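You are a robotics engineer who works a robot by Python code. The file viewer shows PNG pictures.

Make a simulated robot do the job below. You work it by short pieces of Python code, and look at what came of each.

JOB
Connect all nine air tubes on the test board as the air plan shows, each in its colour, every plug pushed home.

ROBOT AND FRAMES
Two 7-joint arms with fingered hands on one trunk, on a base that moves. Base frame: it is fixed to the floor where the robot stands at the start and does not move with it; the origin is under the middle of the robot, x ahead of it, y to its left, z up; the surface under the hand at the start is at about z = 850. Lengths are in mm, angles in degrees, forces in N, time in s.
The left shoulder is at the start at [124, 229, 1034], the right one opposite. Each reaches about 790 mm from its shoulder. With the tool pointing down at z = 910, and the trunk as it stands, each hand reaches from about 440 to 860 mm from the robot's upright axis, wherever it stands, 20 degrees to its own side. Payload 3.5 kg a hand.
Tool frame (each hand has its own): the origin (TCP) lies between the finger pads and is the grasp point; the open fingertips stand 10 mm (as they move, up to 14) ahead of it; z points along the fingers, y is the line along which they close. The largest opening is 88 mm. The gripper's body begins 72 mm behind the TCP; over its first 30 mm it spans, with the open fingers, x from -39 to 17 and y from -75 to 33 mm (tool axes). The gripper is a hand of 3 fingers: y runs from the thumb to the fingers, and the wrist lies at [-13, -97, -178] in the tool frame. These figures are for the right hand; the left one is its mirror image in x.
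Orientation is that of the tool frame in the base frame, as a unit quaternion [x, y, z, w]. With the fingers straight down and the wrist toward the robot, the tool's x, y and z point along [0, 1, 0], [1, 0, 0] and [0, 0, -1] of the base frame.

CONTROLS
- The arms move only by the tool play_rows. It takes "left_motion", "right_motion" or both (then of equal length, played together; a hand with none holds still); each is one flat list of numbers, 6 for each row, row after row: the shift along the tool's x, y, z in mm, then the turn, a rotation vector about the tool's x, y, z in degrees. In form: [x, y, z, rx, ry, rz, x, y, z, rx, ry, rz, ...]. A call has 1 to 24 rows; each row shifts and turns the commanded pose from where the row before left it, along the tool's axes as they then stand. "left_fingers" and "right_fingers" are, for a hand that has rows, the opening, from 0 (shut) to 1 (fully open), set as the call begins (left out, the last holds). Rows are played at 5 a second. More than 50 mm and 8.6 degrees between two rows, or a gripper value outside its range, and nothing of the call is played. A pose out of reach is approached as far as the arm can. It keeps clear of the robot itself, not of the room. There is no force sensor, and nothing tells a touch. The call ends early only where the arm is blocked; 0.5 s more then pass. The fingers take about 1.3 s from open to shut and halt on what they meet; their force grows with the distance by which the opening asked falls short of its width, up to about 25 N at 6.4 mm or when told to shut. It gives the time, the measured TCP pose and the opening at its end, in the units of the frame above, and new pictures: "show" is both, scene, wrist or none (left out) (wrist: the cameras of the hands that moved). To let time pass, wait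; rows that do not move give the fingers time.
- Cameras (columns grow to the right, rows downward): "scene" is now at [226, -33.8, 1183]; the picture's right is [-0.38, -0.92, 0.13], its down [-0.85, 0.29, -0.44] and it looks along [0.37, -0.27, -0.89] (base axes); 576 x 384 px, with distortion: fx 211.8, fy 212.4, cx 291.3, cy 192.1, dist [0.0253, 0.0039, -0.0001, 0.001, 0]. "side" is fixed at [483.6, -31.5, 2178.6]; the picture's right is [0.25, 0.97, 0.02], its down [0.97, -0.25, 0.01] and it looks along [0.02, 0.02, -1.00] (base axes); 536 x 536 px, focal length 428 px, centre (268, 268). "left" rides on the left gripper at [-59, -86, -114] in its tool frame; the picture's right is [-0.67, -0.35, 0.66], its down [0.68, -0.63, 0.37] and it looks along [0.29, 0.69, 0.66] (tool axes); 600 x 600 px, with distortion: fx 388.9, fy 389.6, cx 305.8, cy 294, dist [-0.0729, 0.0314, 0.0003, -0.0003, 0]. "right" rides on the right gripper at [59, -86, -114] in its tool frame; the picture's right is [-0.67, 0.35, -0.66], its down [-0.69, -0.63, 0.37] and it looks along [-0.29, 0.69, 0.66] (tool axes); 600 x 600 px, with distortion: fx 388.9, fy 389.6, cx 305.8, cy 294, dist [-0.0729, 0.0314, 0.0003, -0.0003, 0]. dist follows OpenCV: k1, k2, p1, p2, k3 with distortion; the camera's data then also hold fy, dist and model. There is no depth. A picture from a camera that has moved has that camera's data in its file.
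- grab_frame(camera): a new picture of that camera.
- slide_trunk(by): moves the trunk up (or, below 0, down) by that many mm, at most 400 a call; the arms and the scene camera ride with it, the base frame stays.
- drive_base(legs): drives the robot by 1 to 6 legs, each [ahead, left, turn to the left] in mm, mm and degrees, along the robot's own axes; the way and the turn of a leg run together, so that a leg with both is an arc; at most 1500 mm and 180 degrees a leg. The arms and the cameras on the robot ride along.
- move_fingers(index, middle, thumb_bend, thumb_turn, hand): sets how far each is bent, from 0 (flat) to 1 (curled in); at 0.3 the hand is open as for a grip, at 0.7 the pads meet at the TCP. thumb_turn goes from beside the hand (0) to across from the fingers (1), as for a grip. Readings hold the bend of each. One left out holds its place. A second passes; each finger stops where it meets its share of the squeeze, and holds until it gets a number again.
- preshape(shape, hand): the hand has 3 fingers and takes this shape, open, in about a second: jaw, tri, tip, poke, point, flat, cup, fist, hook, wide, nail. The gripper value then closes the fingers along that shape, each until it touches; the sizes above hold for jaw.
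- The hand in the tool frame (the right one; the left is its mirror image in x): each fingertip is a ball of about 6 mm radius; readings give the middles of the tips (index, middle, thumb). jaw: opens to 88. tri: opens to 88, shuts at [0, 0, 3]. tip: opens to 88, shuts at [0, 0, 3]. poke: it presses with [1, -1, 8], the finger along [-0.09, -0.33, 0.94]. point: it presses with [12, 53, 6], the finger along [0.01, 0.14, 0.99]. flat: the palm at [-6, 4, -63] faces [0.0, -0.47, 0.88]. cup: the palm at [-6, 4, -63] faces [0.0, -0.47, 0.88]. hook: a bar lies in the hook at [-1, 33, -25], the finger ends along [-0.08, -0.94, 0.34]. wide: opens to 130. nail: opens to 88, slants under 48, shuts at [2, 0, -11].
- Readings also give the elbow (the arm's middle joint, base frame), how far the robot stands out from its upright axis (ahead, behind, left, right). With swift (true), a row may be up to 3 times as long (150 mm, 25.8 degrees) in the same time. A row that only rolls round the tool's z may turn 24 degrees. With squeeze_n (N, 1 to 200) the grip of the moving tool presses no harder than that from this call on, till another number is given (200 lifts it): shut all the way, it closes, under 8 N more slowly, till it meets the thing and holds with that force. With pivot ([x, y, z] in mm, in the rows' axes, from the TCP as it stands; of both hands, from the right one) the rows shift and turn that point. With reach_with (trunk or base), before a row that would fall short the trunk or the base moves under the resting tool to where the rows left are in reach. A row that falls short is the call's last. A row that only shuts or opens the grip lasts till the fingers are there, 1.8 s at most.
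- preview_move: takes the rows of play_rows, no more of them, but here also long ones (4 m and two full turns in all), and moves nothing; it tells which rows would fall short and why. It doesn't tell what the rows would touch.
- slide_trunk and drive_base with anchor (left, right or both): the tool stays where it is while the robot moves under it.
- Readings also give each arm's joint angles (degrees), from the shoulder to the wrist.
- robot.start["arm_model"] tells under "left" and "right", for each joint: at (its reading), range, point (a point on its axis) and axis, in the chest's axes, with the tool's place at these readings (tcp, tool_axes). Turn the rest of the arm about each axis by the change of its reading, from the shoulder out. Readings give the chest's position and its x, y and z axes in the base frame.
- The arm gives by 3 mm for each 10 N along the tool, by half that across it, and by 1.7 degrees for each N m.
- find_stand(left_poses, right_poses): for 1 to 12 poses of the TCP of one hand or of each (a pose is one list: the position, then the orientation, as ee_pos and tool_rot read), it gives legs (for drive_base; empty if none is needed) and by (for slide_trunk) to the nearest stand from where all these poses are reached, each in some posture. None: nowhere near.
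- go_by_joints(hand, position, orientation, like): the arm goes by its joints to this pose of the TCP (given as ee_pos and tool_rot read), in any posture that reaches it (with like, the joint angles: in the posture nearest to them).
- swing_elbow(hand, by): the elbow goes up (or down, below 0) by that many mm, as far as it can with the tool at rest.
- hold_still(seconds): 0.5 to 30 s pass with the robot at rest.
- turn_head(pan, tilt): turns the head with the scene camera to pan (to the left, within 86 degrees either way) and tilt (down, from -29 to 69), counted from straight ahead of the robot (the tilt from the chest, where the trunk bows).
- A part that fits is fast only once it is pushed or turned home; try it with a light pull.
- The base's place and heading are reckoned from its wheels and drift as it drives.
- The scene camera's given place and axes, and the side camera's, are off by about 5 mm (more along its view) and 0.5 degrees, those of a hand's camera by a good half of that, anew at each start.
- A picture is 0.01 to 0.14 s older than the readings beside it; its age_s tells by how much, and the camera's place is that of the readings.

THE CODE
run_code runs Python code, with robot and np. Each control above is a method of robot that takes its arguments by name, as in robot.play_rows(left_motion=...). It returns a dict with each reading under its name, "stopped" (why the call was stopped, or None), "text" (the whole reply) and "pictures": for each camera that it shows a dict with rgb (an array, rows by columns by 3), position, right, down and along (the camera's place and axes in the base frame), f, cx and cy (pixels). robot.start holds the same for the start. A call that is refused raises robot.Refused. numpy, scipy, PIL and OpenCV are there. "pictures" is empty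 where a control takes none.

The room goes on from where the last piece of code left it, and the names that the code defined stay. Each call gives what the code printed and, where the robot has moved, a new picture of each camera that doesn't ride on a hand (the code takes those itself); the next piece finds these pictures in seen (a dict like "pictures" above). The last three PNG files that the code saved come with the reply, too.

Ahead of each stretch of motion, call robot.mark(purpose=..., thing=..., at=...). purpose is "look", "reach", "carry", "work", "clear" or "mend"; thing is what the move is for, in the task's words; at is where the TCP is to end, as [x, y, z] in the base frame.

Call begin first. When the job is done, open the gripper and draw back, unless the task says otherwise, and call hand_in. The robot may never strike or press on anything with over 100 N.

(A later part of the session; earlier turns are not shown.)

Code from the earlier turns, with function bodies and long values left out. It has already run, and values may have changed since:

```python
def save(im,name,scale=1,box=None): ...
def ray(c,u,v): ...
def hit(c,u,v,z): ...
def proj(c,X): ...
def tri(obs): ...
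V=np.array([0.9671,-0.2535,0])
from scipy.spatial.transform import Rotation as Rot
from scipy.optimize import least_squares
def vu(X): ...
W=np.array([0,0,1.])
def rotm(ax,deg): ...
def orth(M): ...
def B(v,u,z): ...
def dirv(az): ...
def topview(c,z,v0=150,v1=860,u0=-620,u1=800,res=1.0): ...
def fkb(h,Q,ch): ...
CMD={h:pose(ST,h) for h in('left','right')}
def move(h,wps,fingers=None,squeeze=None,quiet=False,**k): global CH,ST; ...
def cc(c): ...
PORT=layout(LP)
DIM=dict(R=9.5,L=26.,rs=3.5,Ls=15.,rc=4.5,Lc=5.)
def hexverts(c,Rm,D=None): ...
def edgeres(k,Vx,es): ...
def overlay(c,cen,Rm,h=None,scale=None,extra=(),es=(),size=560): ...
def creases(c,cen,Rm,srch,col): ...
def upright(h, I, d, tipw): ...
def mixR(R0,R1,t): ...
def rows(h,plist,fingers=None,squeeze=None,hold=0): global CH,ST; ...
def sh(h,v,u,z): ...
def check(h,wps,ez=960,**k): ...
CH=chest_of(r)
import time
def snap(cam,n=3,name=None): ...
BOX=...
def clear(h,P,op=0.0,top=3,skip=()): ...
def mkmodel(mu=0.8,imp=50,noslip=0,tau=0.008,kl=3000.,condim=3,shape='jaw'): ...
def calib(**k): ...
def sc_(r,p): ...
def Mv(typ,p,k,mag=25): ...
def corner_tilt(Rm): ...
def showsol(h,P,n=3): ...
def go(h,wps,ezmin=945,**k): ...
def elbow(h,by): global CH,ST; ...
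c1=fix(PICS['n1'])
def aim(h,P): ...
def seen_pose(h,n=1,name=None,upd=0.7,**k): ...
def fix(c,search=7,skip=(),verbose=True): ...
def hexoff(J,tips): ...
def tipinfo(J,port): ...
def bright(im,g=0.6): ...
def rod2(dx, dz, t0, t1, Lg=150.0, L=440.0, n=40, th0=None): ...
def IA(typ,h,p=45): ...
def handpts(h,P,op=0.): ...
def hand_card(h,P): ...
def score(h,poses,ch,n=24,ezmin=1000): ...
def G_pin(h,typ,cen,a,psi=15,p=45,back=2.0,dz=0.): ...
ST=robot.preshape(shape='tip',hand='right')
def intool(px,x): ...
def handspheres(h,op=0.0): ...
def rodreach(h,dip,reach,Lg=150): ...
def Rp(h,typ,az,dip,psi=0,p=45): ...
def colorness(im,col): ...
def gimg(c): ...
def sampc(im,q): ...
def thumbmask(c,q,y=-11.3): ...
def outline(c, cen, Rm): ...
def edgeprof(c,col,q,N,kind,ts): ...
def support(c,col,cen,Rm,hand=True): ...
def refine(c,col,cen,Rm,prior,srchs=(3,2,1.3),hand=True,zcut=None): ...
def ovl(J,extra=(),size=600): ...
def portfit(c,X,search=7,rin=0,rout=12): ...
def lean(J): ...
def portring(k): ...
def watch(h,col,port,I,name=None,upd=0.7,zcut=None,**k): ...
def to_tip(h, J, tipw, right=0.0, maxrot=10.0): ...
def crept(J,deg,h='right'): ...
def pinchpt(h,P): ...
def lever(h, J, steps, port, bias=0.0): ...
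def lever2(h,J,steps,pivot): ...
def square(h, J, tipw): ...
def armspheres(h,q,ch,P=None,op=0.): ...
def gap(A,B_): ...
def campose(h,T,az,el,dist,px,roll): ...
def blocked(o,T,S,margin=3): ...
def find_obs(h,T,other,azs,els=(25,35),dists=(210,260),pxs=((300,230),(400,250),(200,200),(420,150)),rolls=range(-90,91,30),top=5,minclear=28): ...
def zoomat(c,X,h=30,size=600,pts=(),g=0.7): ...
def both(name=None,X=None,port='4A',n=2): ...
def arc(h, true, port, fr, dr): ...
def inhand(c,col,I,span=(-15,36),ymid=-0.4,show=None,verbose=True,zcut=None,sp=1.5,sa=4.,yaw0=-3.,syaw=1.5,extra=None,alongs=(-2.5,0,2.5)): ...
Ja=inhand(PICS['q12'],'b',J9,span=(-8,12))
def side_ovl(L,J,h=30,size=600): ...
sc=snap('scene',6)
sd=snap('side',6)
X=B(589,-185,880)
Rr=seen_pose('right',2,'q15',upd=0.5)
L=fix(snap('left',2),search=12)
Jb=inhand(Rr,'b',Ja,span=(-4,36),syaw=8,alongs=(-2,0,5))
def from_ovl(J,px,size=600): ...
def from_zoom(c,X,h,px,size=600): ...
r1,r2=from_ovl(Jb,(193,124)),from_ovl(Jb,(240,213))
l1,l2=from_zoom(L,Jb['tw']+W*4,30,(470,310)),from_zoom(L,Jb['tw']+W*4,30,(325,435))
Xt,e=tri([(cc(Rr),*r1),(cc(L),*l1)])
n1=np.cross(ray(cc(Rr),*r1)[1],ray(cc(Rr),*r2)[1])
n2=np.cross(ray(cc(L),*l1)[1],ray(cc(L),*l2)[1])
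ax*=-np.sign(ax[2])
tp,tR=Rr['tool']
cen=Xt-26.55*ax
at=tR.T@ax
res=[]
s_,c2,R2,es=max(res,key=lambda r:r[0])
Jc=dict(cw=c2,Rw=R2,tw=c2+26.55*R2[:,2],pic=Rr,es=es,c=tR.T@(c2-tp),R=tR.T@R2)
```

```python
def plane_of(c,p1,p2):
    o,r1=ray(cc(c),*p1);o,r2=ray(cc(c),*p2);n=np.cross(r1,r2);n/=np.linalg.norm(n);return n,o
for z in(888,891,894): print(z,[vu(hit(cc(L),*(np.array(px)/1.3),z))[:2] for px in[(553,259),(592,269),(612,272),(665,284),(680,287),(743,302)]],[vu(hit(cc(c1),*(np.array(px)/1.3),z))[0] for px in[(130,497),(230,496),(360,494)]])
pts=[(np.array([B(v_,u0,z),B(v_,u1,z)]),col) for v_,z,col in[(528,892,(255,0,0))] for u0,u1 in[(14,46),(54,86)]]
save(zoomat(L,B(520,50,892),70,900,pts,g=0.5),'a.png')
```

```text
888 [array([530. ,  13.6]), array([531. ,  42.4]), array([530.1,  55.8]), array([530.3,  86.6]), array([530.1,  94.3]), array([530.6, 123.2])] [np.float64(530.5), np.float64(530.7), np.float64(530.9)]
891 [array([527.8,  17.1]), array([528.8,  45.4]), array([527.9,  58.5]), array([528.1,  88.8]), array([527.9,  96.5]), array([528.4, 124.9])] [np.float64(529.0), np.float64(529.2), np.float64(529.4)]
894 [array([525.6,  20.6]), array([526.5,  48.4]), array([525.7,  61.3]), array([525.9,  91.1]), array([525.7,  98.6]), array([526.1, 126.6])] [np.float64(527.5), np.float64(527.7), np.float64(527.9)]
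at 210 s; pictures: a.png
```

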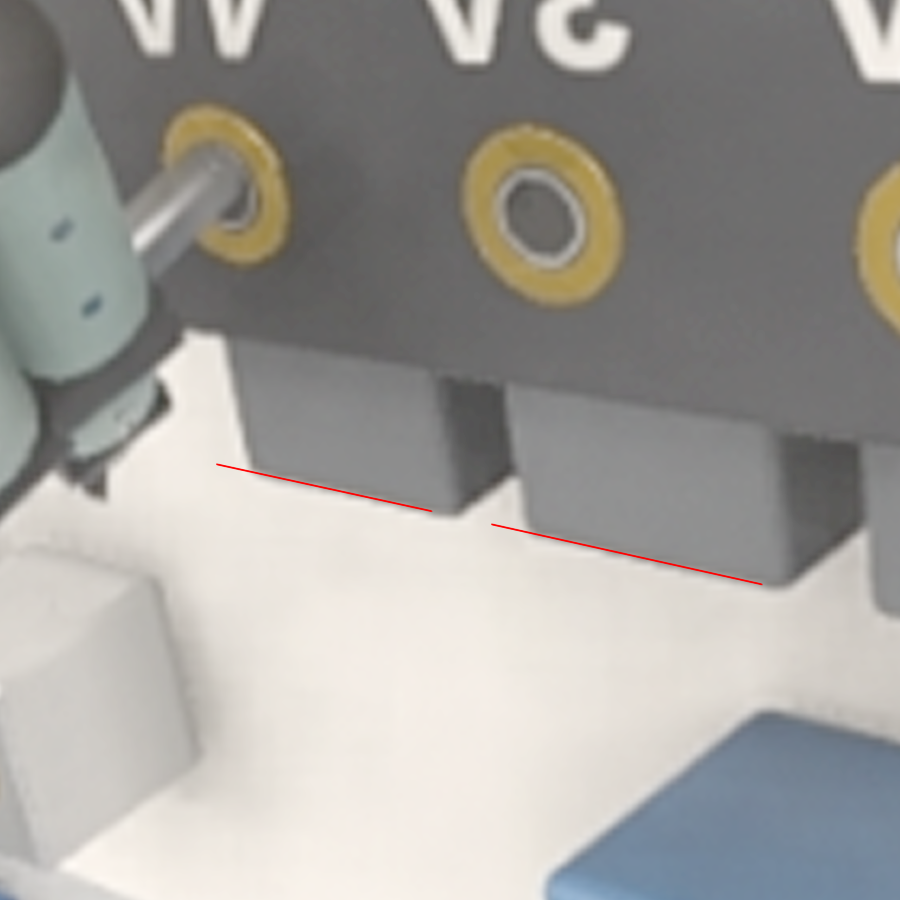

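```python
print([vu(hit(cc(L),*from_zoom(L,B(520,50,892),70,px,900),896.5)) for px in[(235,337),(500,382),(860,440)]])
BOX['coils']=(510,531,14,166,887.)
def repitch(I,p,h='right'):
    mx=1 if h=='right' else -1;piv=np.array([0.4*mx,-0.4,2.8]);a=I['R'][:,2];sg=np.sign(a[0]);Q=rotm([0,1,0],(p-np.degrees(np.arctan2(abs(a[0]),a[2])))*sg)
    c_=piv+Q@(I['c']-piv);R_=Q@I['R'];return dict(c=c_,R=R_,a=R_[:,2],tip=c_+26.55*R_[:,2])
Tw=B(513.5,30,891.5);I42=repitch(Jc,42);Rw_=upright('right',I42,8,Tw)[1]
at_=lambda p_,T: aim('right',(T-Rw_@repitch(Jc,p_)['tip'],Rw_))
p0=97
for p_ in(97,70,40): print(p_,vu(at_(p_,Tw)[0]),clear('right',at_(p_,Tw),0.05,4))
pre=at_(p0,Tw+B(3,0,14));ok,T=check('right',[pre,at_(p0,Tw+B(2,0,0))])
H=upright('right',I42,55,PORT['4A']+W*10);print(clear('right',(H[0]-W*24,H[1]),0.05,6))
RH=handpts('right',H,0.1);LA=armspheres('left',ST['left_joint angles'],CH);print('gap to left',gap(RH,LA),gap(handpts('right',pre),LA),'view blocked',blocked(cc(L)['position'],PORT['4A']+W*3,RH,1),blocked(cc(L)['position'],PORT['4A']+W*10,RH,1))
```

```text
[array([507.6,  26.7, 896.5]), array([507.8,  62.1, 896.5]), array([507.6, 100.5, 896.5])]
97 [535.4  35.2 906.8] [('index/coils', 9.9), ('index/manifold', 12.0), ('thumb/coils', 16.0), ('thumb/manifold', 23.9)]
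70 [526.   33.7 916. ] [('index/manifold', 15.2), ('index/coils', 18.8), ('thumb/manifold', 22.5), ('thumb/coils', 23.4)]
40 [512.5  29.6 920.2] [('index/manifold', 13.5), ('thumb/manifold', 19.0), ('index/coils', 23.0), ('thumb/coils', 27.5)]
track {'Q': [66.0, 54.0, -78.0, 104.0, 59.0, -38.0, -23.0], 'err': 0.0, 'mg': 26.0, 'ez': 1007.0, 'card': 288.0, 'self': 107.0, 'trav': 68.0}
8 rows: every row is in reach
[('index/manifold', 7.1), ('thumb/manifold', 11.6), ('thumb/coils', 23.2), ('index/coils', 29.2), ('middle/manifold', 32.3), ('index/board', 42.3)]
gap to left 84.74996409668842 54.60272792144109 view blocked False False
at 210 s; pictures: scene, side
```

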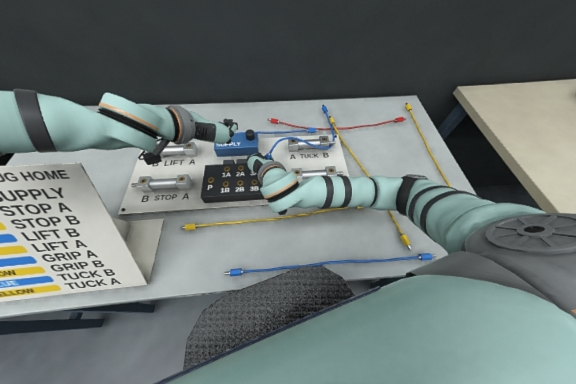

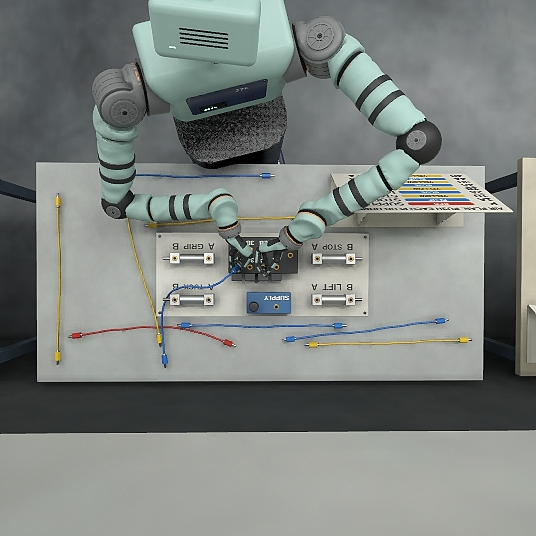

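```python
BOX['manifold']=(401,508,7,213,896.5);BOX['coils']=(508,531,14,166,887.)
def occluded(c,X,S,grow=1.5):
    o=cc(c)['position'];d=X-o;Ln=np.linalg.norm(d,axis=1);d=d/Ln[:,None];t=np.clip(d@(S[0]-o).T,0,(Ln-4)[:,None])
    return (np.linalg.norm(S[0][None]-o-t[...,None]*d[:,None],axis=2)<S[1][None]+grow).any(1)
def densehand(h,P,op=0.08):
    N,A=handspheres(h,op);keep=np.array([n!='camera' for n in N]);out=[A[keep]]
    for i in range(len(N)-1):
        if N[i]==N[i+1] and N[i] in('index','middle','thumb'): out+=[A[i:i+1]*(1-t)+A[i+1:i+2]*t for t in(.33,.66)]
    A=np.vstack(out);return P[0]+A[:,:3]@P[1].T,A[:,3]
def vis(v_,X,q):
    c,S=v_
    H_,W_=c['rgb'].shape[:2];ok=(q[:,0]>6)&(q[:,1]>6)&(q[:,0]<W_-6)&(q[:,1]<H_-6)
    if S is None: return ok
    return ok&(~thumbmask(c,q) if isinstance(S,str) else ~occluded(c,X,S))
def support2(views,col,cen,Rm,zcut=None):
    o=[]
    for v_ in views:
        c=v_[0];X,N,kind=outline(c,cen,Rm);q=proj(cc(c),X);ok=vis(v_,X,q)
        if zcut is not None: ok&=X[:,2]>zcut
        if ok.sum()<5: o.append(0.3);continue
        g=edgeprof(c,col,q[ok],N[ok],kind[ok],np.array([-.7,0,.7])).max(1);o.append(float(np.sum(np.clip(g/np.where(kind[ok]==0,22,14),0,1))+0.3*6)/(ok.sum()+6))
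    return o
def refine2(views,col,cen,Rm,prior,srchs=(3,2,1.3),zcut=None):
    for srch in srchs:
        E=[]
        for v_ in views:
            c=v_[0];k=cc(c);X,N,kind=outline(c,cen,Rm);q=proj(k,X);ok=vis(v_,X,q)
            if zcut is not None: ok&=X[:,2]>zcut
            if ok.sum()<3: E.append((k,np.zeros((0,3)),np.zeros((0,2)),np.zeros((0,2)),np.zeros(0),[]));continue
            s_=max(1.2,srch*min(1,k['f']/np.linalg.norm(cen-k['position'])/2.2))
            X,N,kind,q=X[ok],N[ok],kind[ok],q[ok];ts=np.arange(-s_-0.75,s_+0.76,0.25);g=edgeprof(c,col,q,N,kind,ts)
            pk=(g[:,1:-1]>=g[:,:-2])&(g[:,1:-1]>g[:,2:])&(g[:,1:-1]>np.where(kind==0,9,6)[:,None]);sc=np.where(pk,np.minimum(g[:,1:-1],30)*np.exp(-0.5*(ts[1:-1]/s_)**2),0);m=sc.argmax(1)+1;good=sc.max(1)>0
            wt=np.clip(g-0.6*g[np.arange(len(g)),m][:,None],0,None)*(np.abs(ts[None]-ts[m][:,None])<=1.01);t0=(wt*ts).sum(1)/np.maximum(wt.sum(1),1e-9)
            cs=creases(c,cen,Rm,min(s_,3),col)
            if cs:
                Vx=hexverts(cen,Rm);cs=[x for x,m_ in zip(cs,vis(v_,np.array([(Vx[x[0]]+Vx[x[1]])/2 for x in cs]),np.array([x[2] for x in cs]))) if m_]
            E.append((k,((X-cen)@Rm)[good],N[good],(q+N*t0[:,None])[good],np.where(kind[good]==0,1,0.8),cs))
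        un=lambda y:(cen+y[:3],Rm@Rot.from_rotvec(np.radians(y[3:6])).as_matrix());n=sum(len(e[1])+len(e[5]) for e in E)
        def f(y):
            c2,R2=un(y);o=[];Vx=hexverts(c2,R2)
            for k,L_,Nn,tq,w_,cs in E:
                if len(L_): o.append(w_*((np.atleast_2d(proj(k,c2+L_@R2.T))-tq)*Nn).sum(1))
                if cs: o.append(0.6*edgeres(k,Vx,cs))
            return np.concatenate(o+[prior(c2,R2)])
        def loss(z):
            rho=np.stack([np.log1p(z),1/(1+z),-1/(1+z)**2]);rho[:,n:]=np.stack([z[n:],np.ones(len(z)-n),np.zeros(len(z)-n)]);return rho
        s=least_squares(f,np.zeros(6),loss=loss,f_scale=max(0.35,srch/5),max_nfev=10);cen,Rm=un(s.x)
    return cen,Rm,[[(0,0,x) for x in e[3]]+e[5] for e in E],float(np.median(np.abs(s.fun[:n]))) if n else 9
def stereo(Rr,L,col,I,span=(-12,20),yspan=(-8,8),zcut=None,verbose=True,ntry=3):
    h=Rr['cam'];tp,tR=Rr['tool'];mx=1 if h=='right' else -1;piv=np.array([0.4*mx,-0.4,2.8]);sg=np.sign(I['R'][0,2]);views=[(Rr,'own')]+([(L,densehand(h,Rr['tool']))] if L is not None else []);C=[]
    for dp_ in np.arange(span[0],span[1]+.1,4.):
        Q=rotm([0,1,0],dp_*sg);R1=Q@I['R'];c1_=piv+Q@(I['c']-piv);nz=np.cross(R1[:,2],[0,1.,0]);nz/=np.linalg.norm(nz)
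        for dy in np.arange(yspan[0],yspan[1]+.1,4.):
            Qy=rotm(nz,dy);c0=piv+Qy@(c1_-piv);R0=Qy@R1;C.append([sum(support2(views,col,tp+tR@c0,tR@R0,zcut))-0.002*abs(dy),c0,R0])
    C.sort(key=lambda b:-b[0]);res=[]
    for _,c0,R0 in C[:ntry]:
        al=np.arange(-3,3.1,1.);c0=c0+R0[:,2]*al[np.argmax([sum(support2(views,col,tp+tR@(c0+R0[:,2]*x),tR@R0,zcut))-0.006*abs(x) for x in al])];loc0=R0.T@(piv-c0);loc0[:2]*=0.7
        def prior(c2,R2):
            ct=tR.T@(c2-tp);Rt=tR.T@R2;at=Rt[:,2];pin=ct+at*((piv-ct)@at);rv=np.degrees(Rot.from_matrix(R0.T@Rt).as_rotvec())
            return np.r_[(pin[1]+0.4)/0.5*0.6,(Rt.T@(piv-ct)-loc0)/2*0.6,rv/[6,6,8]*0.6]
        cen,Rm,es,med=refine2(views,col,tp+tR@c0,tR@R0,prior,(4,2.5,1.5),zcut);su=support2(views,col,cen,Rm,zcut);res.append((sum(su),su,cen,Rm,es,med))
        if min(su)>0.72: break
    _,su,cen,Rm,es,med=max(res,key=lambda r:r[0]);ct=tR.T@(cen-tp);at=tR.T@Rm[:,2];LT=DIM['L']/2+DIM['Ls']
    J=dict(c=ct,R=tR.T@Rm,a=at,tip=ct+LT*at,cw=cen,Rw=Rm,tw=cen+LT*Rm[:,2],sup=su[0],sups=su,pic=Rr,pic2=L,p=np.degrees(np.arctan2(abs(at[0]),at[2])),es=es[0],es2=es[1] if L is not None else [],true=Rr['tool']);nrm=np.array([-sg*at[2],0,abs(at[0])])
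    if verbose: print('in hand: pitch %.1f yaw %.1f along %.1f out %.1f tip'%(J['p'],np.degrees(np.arcsin(at[1])),(ct-piv)@at,(ct-piv)@nrm),J['tip'].round(1),'support',np.round(su,2),'med %.2f'%med,[len(e) for e in es],'lean',lean(J).round(1))
    return J
def ovl2(J,port=None,size=600):
    ex=portring(port) if port else ();o=[ovl(J,ex,size)]
    if J.get('pic2') is not None:
        d=dict(J['pic2']);d['rgb']=bright(d['rgb'],0.7);o.append(overlay(d,J['cw'],J['Rw'],es=J['es2'],extra=ex,size=size))
    return np.hstack(o)
t0=time.time();Jd=stereo(Rr,L,'b',Jc,span=(-8,8));print(time.time()-t0,vu(Jd['tw']-PORT['4A']));save(ovl2(Jd,'4A',700),'a.png')
```

```text
in hand: pitch 94.1 yaw 11.9 along 2.7 out -2.6 tip [28.7  5.8 -1.9] support [0.76 0.72] med 0.25 [76, 22] lean [-25.4  28.2]
2.1177194118499756 [-8.5 11.8  9.2]
at 210 s; pictures: a.png
```

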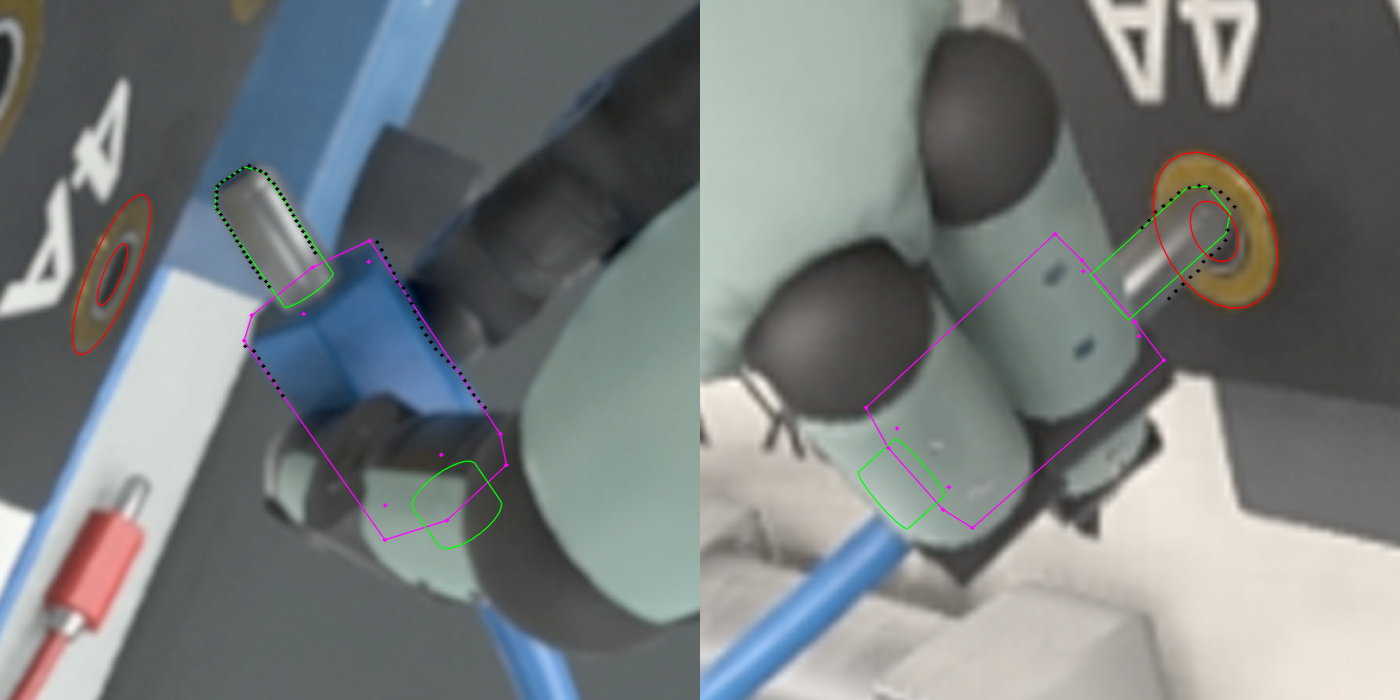

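```python
DIM['rs']=3.25
Jd=stereo(Rr,L,'b',Jd,span=(-4,4),yspan=(-4,4))
Tw=B(511,30,891.3);I42=repitch(Jd,42);Rw_=upright('right',I42,8,Tw)[1]
at_=lambda J,p_,T: aim('right',(T-Rw_@repitch(J,p_)['tip'],Rw_))
p0=Jd['p']
go('right',[at_(Jd,p0,Tw+B(3,0,17)),at_(Jd,p0,Tw+B(4,0,1))],dp=20,blend=0.25)
Rr=seen_pose('right',1,'q16',upd=0.5);L=fix(snap('left',1),search=12,verbose=False)
Je=stereo(Rr,L,'b',Jd,span=(-8,16),yspan=(-12,4));print(vu(Je['tw']));save(ovl2(Je,'4A',700),'a.png')
```

```text
in hand: pitch 93.6 yaw 12.5 along 2.6 out -2.7 tip [28.6  6.1 -1.7] support [0.78 0.75] med 0.34 [77, 23] lean [-24.6  28.6]
right vu [537.1  35.7 911.2] meas-cmd(vu) [ 0.8 -0.5  2.8] rot [ 0.2 -0.2  0.4] w 5.9 q [ 66  54 -78 105  60 -40 -24] elbow [ 381.6 -330.8 1153.3] t 212.3 stopped: None
fix by 1A 1B 2A 2B 3A 3B 4A 4B [-0.   0.1 -0.4] [-0.03 -0.02 -0.01] rms px 0.06
true [536.7  35.1 911.3] true-cmd [ 0.4 -1.1  3. ]
in hand: pitch 112.4 yaw 15.9 along 1.4 out -3.1 tip [ 24.1   7.  -10.4] support [0.71 0.59] med 0.40 [61, 11] lean [-66.   -8.2]
[511.8  30.9 901.5]
at 214 s; pictures: scene, side, a.png
```

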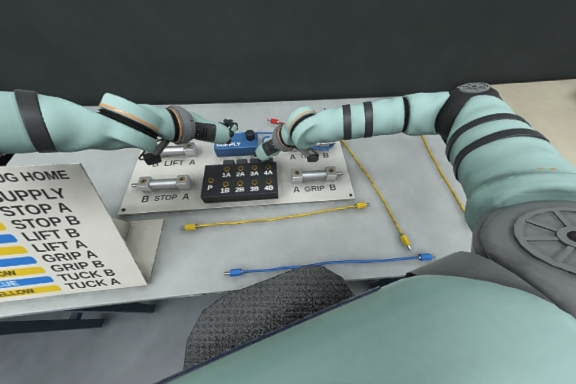

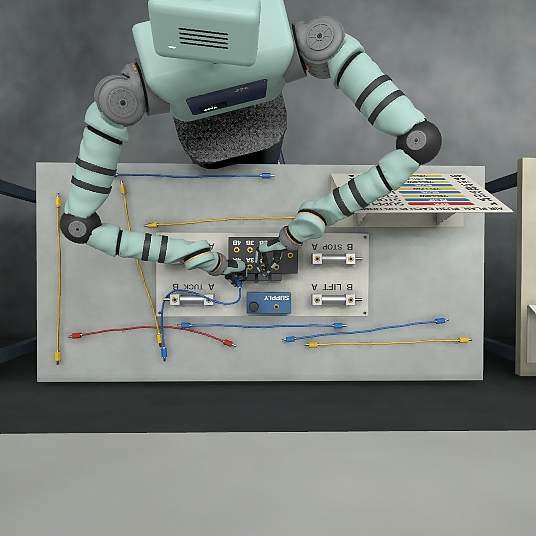

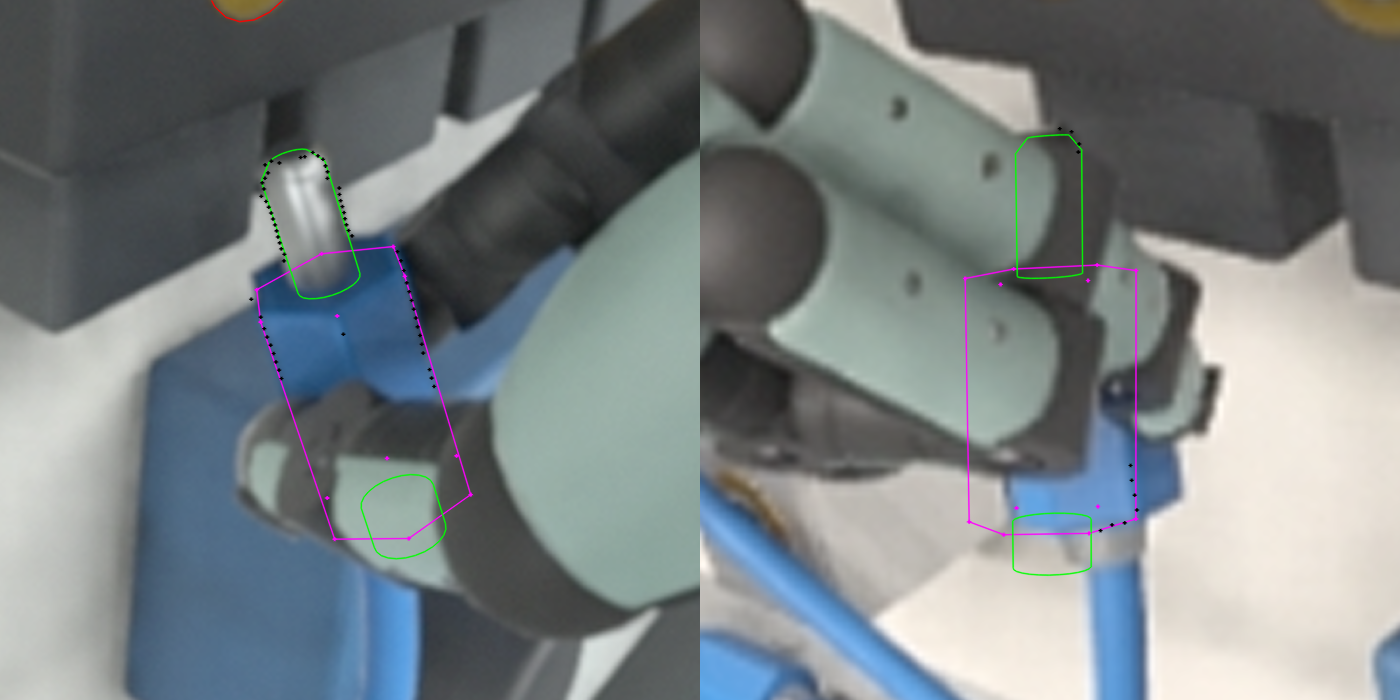

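```python
Rr=seen_pose('right',2,'q17',upd=0);L=fix(snap('left',2),search=12);print(ST['right_fingertips'])
def from_ovl2(J,px,size=600):
    k=cc(J['pic2']);ctr=proj(k,J['cw']+J['Rw'][:,2]*5);h=36*k['f']/((J['cw']-k['position'])@k['along']);return np.array(px)*2*h/size+ctr-h
r1,r2=from_ovl(Je,(293,165),700),from_ovl(Je,(386,585),700);l1,l2=from_ovl2(Je,(413,545),700),from_ovl2(Je,(418,680),700)
n1,o1=plane_of(Rr,r1,r2);n2,o2=plane_of(L,l1,l2);ax=np.cross(n1,n2);ax/=np.linalg.norm(ax);ax*=-np.sign(ax@V)
o,r_=ray(cc(Rr),*r1);Xt=o+r_*((o2-o)@n2)/(r_@n2);o,r_=ray(cc(L),*l1);Xc=o+r_*((o1-o)@n1)/(r_@n1)
tp,tR=Rr['tool'];print('tip',vu(Xt),'collar',vu(Xc),np.linalg.norm(Xt-Xc),'axis',vu(ax*100),'in hand',(tR.T@(Xt-tp)).round(1),(tR.T@(Xc-tp)).round(1),(tR.T@ax).round(2))
save(np.hstack([bright(Rr['rgb'],.7),bright(L['rgb'],.7)]),'a.png',1.3);save(topview(cc(snap('side',3)),880,380,860,-320,200,0.7),'b.png')
```

```text
fix by 1A 1B 2A 2B 3A 3B 4A 4B [ 0.1  0.1 -0.5] [-0.03 -0.02 -0.02] rms px 0.06
true [536.6  35.3 911.4] true-cmd [ 0.4 -0.9  3. ]
fix by 2A 2B 3A 3B 4A 4B GRIPA [2.2 0.5 0.3] [ 0.01 -0.15  0.02] rms px 0.05
[[0.6, 9.1, 2.9], [-8.0, -0.9, -50.2], [0.8, -8.9, 1.9]]
tip [514.5  35.  899.5] collar [553.   39.5 911.7] 40.58077827856689 axis [-94.7 -11.1 -30. ] in hand [22.  10.1 -6.6] [-12.3  -2.   11.4] [ 0.85  0.3  -0.44]
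at 222 s; pictures: a.png, b.png
```

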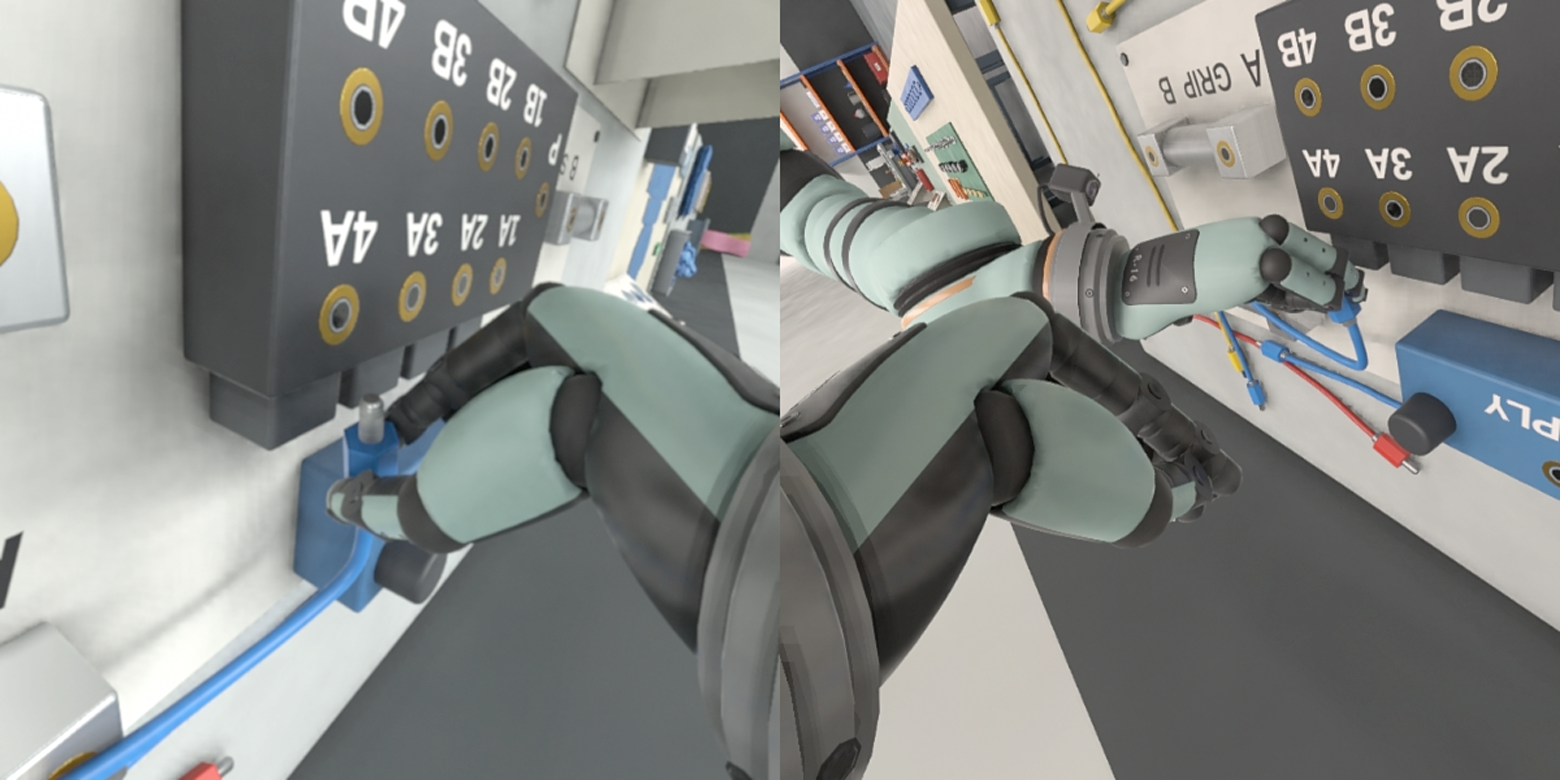

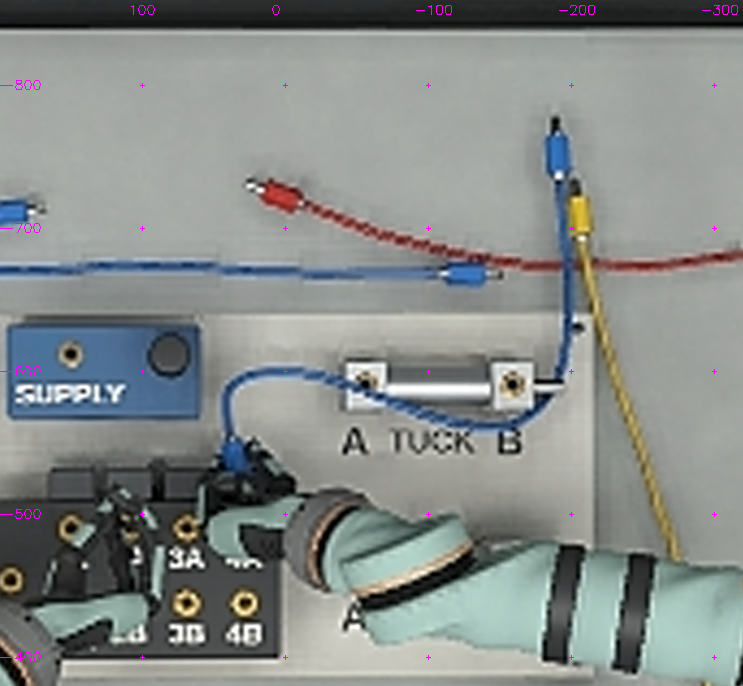

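```python
at=tR.T@ax;ct=tR.T@(Xt-26.55*ax-tp);print(ct,at)
def R_lay(at,az,dip=0):
    yv=np.array([0,1.,0]);yv=yv-at*(at@yv);yv/=np.linalg.norm(yv);aw=dirv(az)*np.cos(np.radians(dip))-W*np.sin(np.radians(dip));yw=dirv(az-90)
    return orth(np.stack([aw,yw,np.cross(aw,yw)],1)@np.stack([at,yv,np.cross(at,yv)],1).T)
Rl=R_lay(at,114,6);Pl=(B(460,72,906)-Rl@ct,Rl);print(vu(Rl[:,2]*100),clear('right',Pl,0.25,4))
wps=[(B(505,50,945),mixR(CMD['right'][1],Rl,0.45)),aim('right',(Pl[0]+W*14,Rl))];ok,T=check('right',wps)
PL=(B(440,250,1190),mixR(CMD['left'][1],Rp('left','A',100,0,14,45),0.35));ok2,T2=check('left',[PL])
print(gap(armspheres('right',T['Q'][0],CH,wps[-1]),armspheres('left',T2['Q'][0],CH,PL)),hand_card('left',PL))
print(robot.start['text'][:1500])
```

```text
[-0.44611474  2.19027266  5.16227033] [ 0.84548809  0.29716858 -0.44366735]
[ 34.3 -43.1 -83.4] [('index/manifold', 4.4), ('thumb/manifold', 6.5), ('middle/manifold', 30.5), ('index/coils', 36.4)]
track {'Q': [51.0, 20.0, -60.0, 108.0, 51.0, -129.0, 78.0], 'err': 0.0, 'mg': 29.0, 'ez': 1024.0, 'card': 196.0, 'self': 123.0, 'trav': 102.0}
11 rows: every row is in reach
track {'Q': [111.0, 75.0, -88.0, 130.0, 75.0, -59.0, 12.0], 'err': 0.0, 'mg': 14.0, 'ez': 1291.0, 'card': 54.0, 'self': 126.0, 'trav': 45.0}
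7 rows: every row is in reach
130.6777003635181 112.5578999349361
time_s: 0.0
left_ee_pos: [466.9, 15.5, 1123.0]
left_tool_rot: [0.708, 0.707, 0.0, -0.001]
left_grip_width: 87.7
left_shape: jaw
left_bend: [0.3, 0.3, 0.3, 0.97]
left_fingertips: [[-5.2, 49.4, 2.2], [10.1, 50.2, 3.0], [-0.3, -49.6, 0.6]]
left_joint angles: [149.5, 52.9, -77.9, 102.2, 137.2, -115.2, 120.5]
left_elbow: [327.2, 310.4, 1244.4]
right_ee_pos: [362.9, -294.8, 1156.1]
right_tool_rot: [0.707, 0.707, 0.0, -0.001]
right_grip_width: 87.3
right_shape: jaw
right_bend: [0.3, 0.3, 0.3, 0.97]
right_fingertips: [[5.1, 48.6, 1.8], [-9.0, 49.9, 2.6], [-0.1, -50.6, 0.8]]
right_joint angles: [64.3, 145.6, -3.5, 115.3, 163.6, -91.2, 57.2]
right_elbow: [30.2, -433.6, 1219.6]
trunk travel left (down, up): [-105.0, 350.0]
robot x, y, heading: [2.3, -6.3, -0.1]
stands out: [531.0, 241.0, 361.0, 510.0]
chest position: [68.4, -1.6, 1013.8]
chest axes: [[0.948, 0.0003, -0.3183], [0.0, 1.0, 0.0009], [0.3183, -0.0009, 0.948]]
head pan, tilt: [-23.4, 46.5]
at 227 s; pictures: scene, side
```

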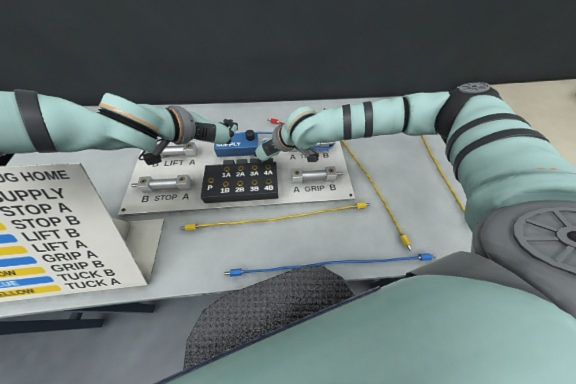

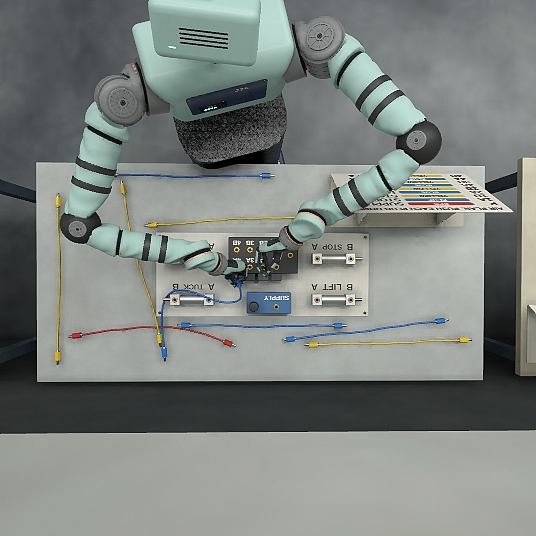

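```python
robot.mark(purpose='clear',thing='left hand, make room',at=PL[0].tolist())
go('left',[PL],dp=45)
robot.mark(purpose='mend',thing='blue tube, set its plug on the manifold for the left hand',at=Pl[0].tolist())
go('right',wps,dp=30)
Rr=seen_pose('right',1,'q18');L=fix(snap('left',1),search=12);print(ST['right_fingertips'])
save(np.hstack([bright(Rr['rgb'],.7),bright(L['rgb'],.7)]),'a.png',1.3);save(topview(cc(snap('side',2)),880,380,860,-320,200,0.7),'b.png')
```

```text
left vu [ 438.5  251.2 1191.8] meas-cmd(vu) [-1.3  1.3  1.8] rot [-0.  -0.1  0.1] w 0.0 q [120  76 -98 130  73 -54  14] elbow [ 105.   478.4 1378.8] t 230.0 stopped: None
right vu [455.7  74.1 923.4] meas-cmd(vu) [-0.1  0.6  2.1] rot [ 0.1 -0.   0.3] w 8.1 q [  51   20  -59  108   51 -130   79] elbow [ 342.7 -198.9 1023.4] t 233.1 stopped: None
fix by 1A 1B 2A 2B 3B 4A 4B P [-0.1 -0.4  0. ] [-0.06 -0.04 -0.  ] rms px 0.07
true [455.8  74.4 923.7] true-cmd [-0.   0.9  2.4]
fix by 1A 2A SUP LIFTA [0.5 0.4 0.8] [ 0.03 -0.23  0.18] rms px 0.18
[[0.4, 10.8, 3.9], [-7.1, -2.7, -49.0], [-0.6, -11.3, 1.6]]
at 236 s; pictures: scene, side, a.png, b.png
```

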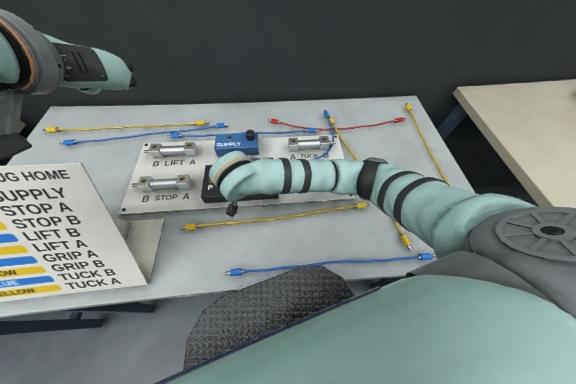

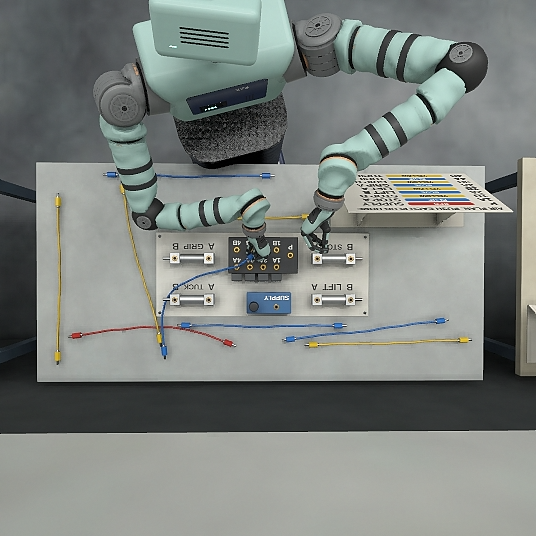

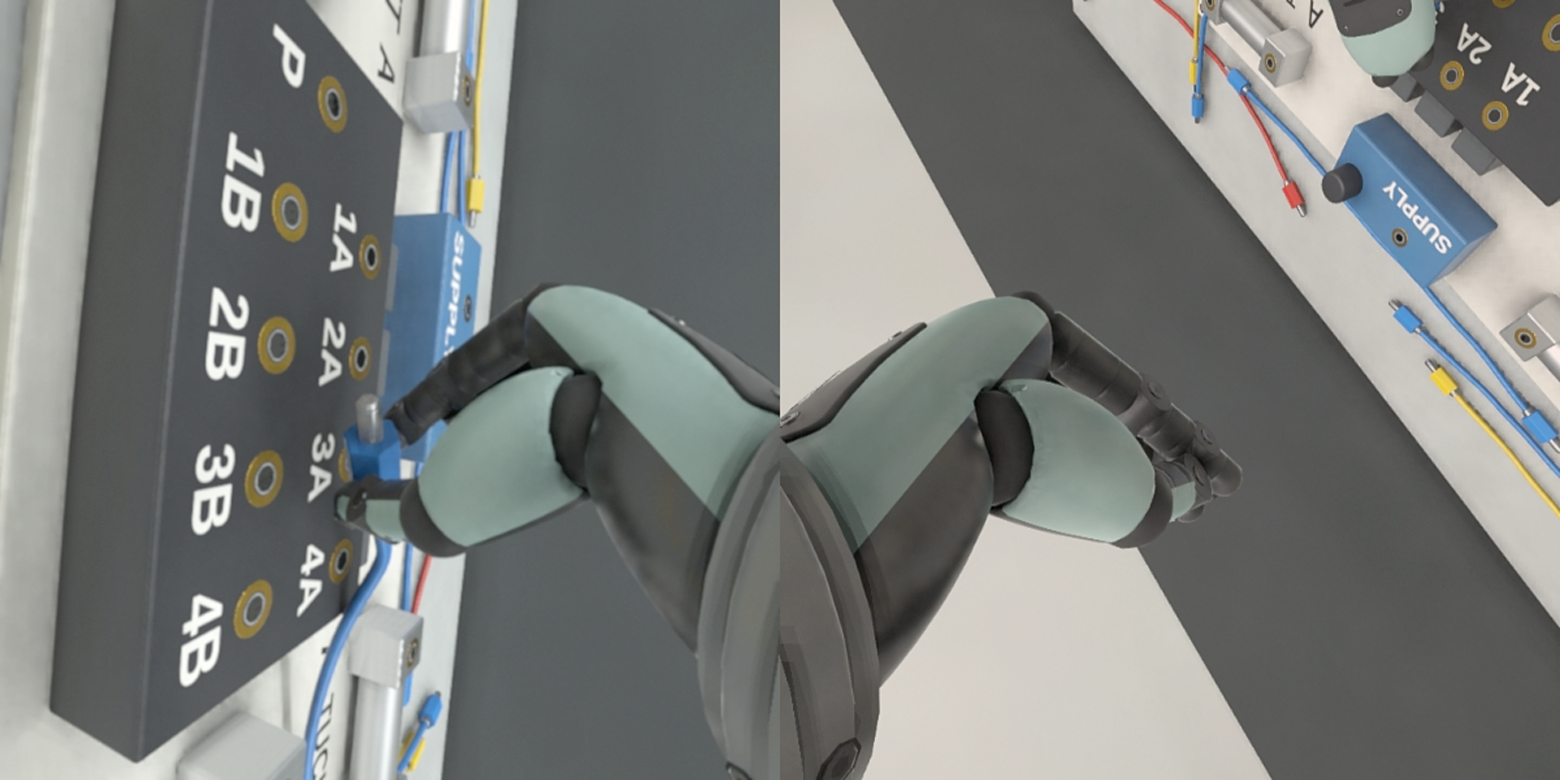

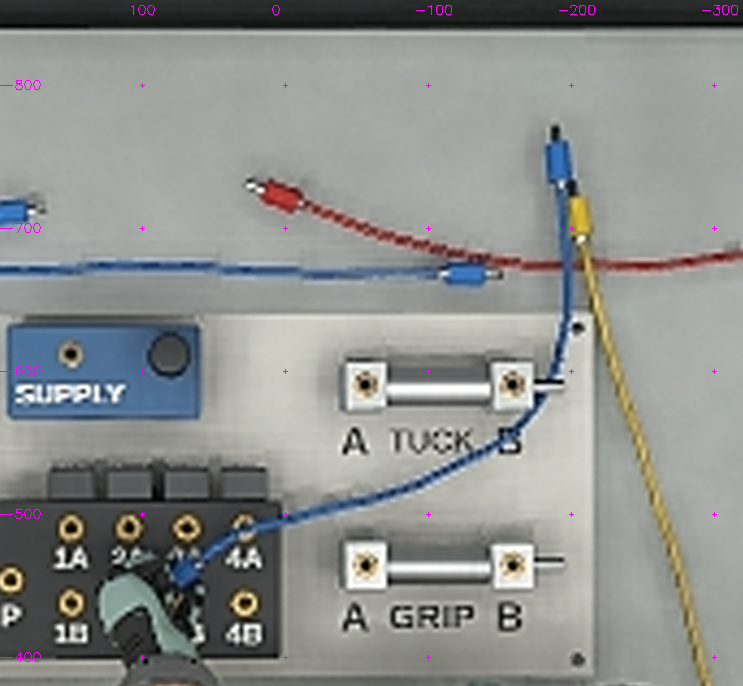

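```python
move('right',[sh('right',3,-8,-14.5)],dp=12)
robot.mark(purpose='clear',thing='blue tube plug',at=(CMD['right'][0]+W*120).tolist())
rows('right',[sh('right',0,0,1)],fingers=0.32,hold=2)
move('right',[sh('right',0,0,45),(B(470,-20,1060),mixR(CMD['right'][1],Rp('right','A',-30,0,14,45),0.4))],dp=35)
sd=snap('side',3);save(topview(cc(sd),880,150,860,-600,500,1.0),'b.png')
```

```text
right vu [458.8  66.9 909.1] meas-cmd(vu) [-0.   1.4  2.3] rot [ 0.2 -0.1  0.3] w 6.4 q [  50   22  -61  108   48 -126   78] elbow [ 338.  -213.3 1020.7] t 241.5 stopped: None
right vu [459.7  66.8 909.7] meas-cmd(vu) [0.8 1.3 1.9] rot [-0.  -0.1  0.2] w 26.6 q [  50   22  -61  108   49 -126   78] elbow [ 342.5 -210.8 1020.6] t 242.9 stopped: None
right vu [ 469.2  -19.3 1062.6] meas-cmd(vu) [-0.6  0.7  2.6] rot [-0.2 -0.3  0.3] w 26.5 q [  61   40  -46  130   91 -151   84] elbow [ 387.9 -273.2 1109.8] t 244.8 stopped: None
at 245 s; pictures: scene, side, b.png
```

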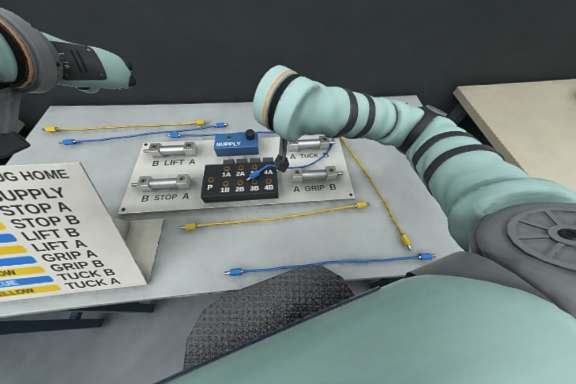

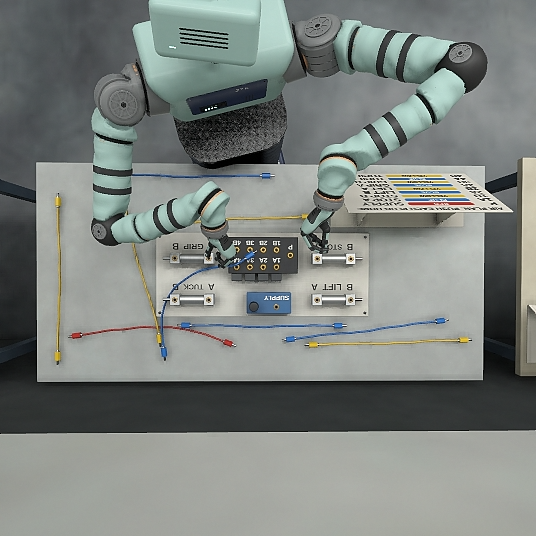

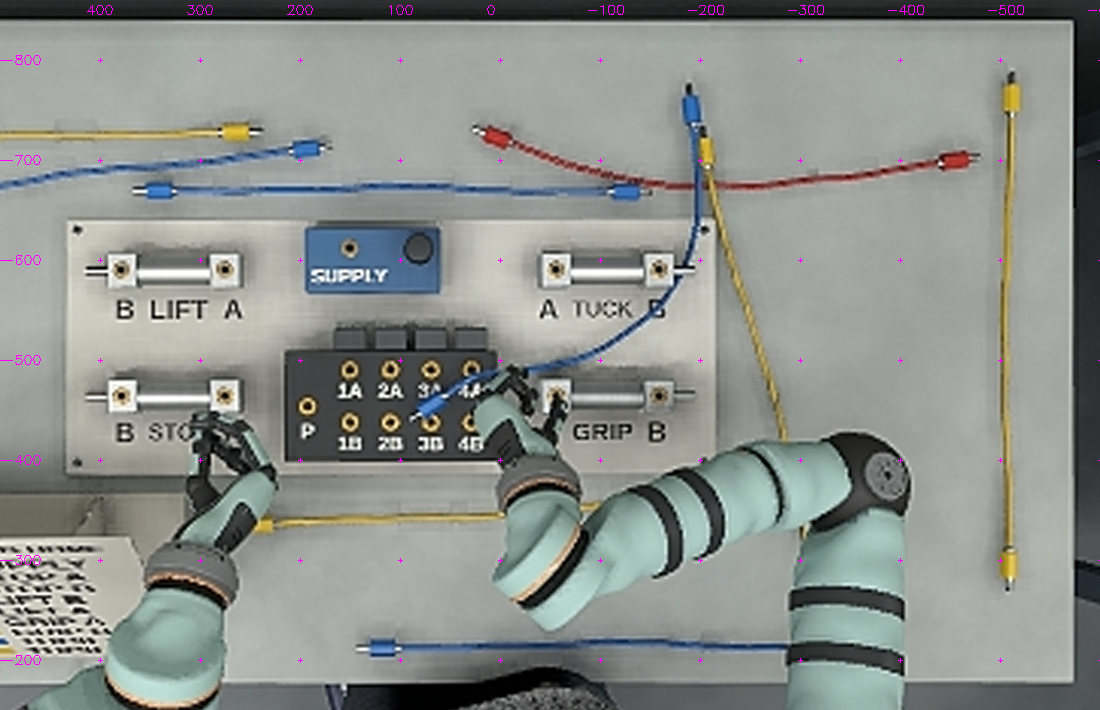

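```python
t,R,pts,_=fkb('right',np.array([ST['right_joint angles']]),CH);print([vu(x) for x in pts[0]],np.linalg.norm(pts[0,1]-pts[0,3]),np.linalg.norm(pts[0,3]-pts[0,5]))
print(ST['trunk travel left (down, up)'],ST['chest position'],ST['chest axes'],ST['robot x, y, heading'])
def chest_at(u0,hh,v0=0.,turn=0.):
    pit=np.interp(hh,[-105,0,180,250,350],[26,18.56,4.57,0,0]);x=np.interp(hh,[-105,0,180,250,350],[100,66,-5,-28,-28]);z=np.interp(hh,[-105,0,180,250,350],[895,1013.8,1210,1283,1383])
    f=dirv(turn);l=dirv(turn+90);Rb=np.stack([f,l,W],1);return B(v0,u0,z)+f*x+l*4.7,orth(Rb@rotm([0,1,0],pit))
print(chest_at(-5.5,180,3.8,14.6),CH)
```

```text
[array([  76. , -156.8, 1207.3]), array([ 109.8, -214.5, 1215.8]), array([ 189.6, -240. , 1182. ]), array([ 386.8, -273.3, 1109.3]), array([ 388.6, -183. , 1141.7]), array([ 335.9,  -13. , 1219.8]), array([ 376.1,   -9. , 1182.5])] 302.5411359094862 287.3260177309484
[-285.0, 170.0] [-2.6, 1.1, 1209.6] [[0.9967, 0.0, -0.0807], [0.0, 1.0, -0.0002], [0.0807, 0.0002, 0.9967]] [2.3, -6.3, -0.1]
(array([  -2.71089701,   -1.57573574, 1210.        ]), array([[ 9.96819554e-01,  1.53834864e-03,  7.96769069e-02],
       [-1.53345782e-03,  9.99998817e-01, -1.22571006e-04],
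       [-7.96770012e-02, -9.96779912e-16,  9.96820734e-01]])) (array([-2.6000e+00,  1.1000e+00,  1.2096e+03]), array([[ 9.96738186e-01, -8.07046353e-06,  8.07030902e-02],
       [-8.07046353e-06,  9.99999980e-01,  1.99677639e-04],
       [-8.07030902e-02, -1.99677639e-04,  9.96738166e-01]]))
at 245 s; pictures: none, as the robot has not moved
```

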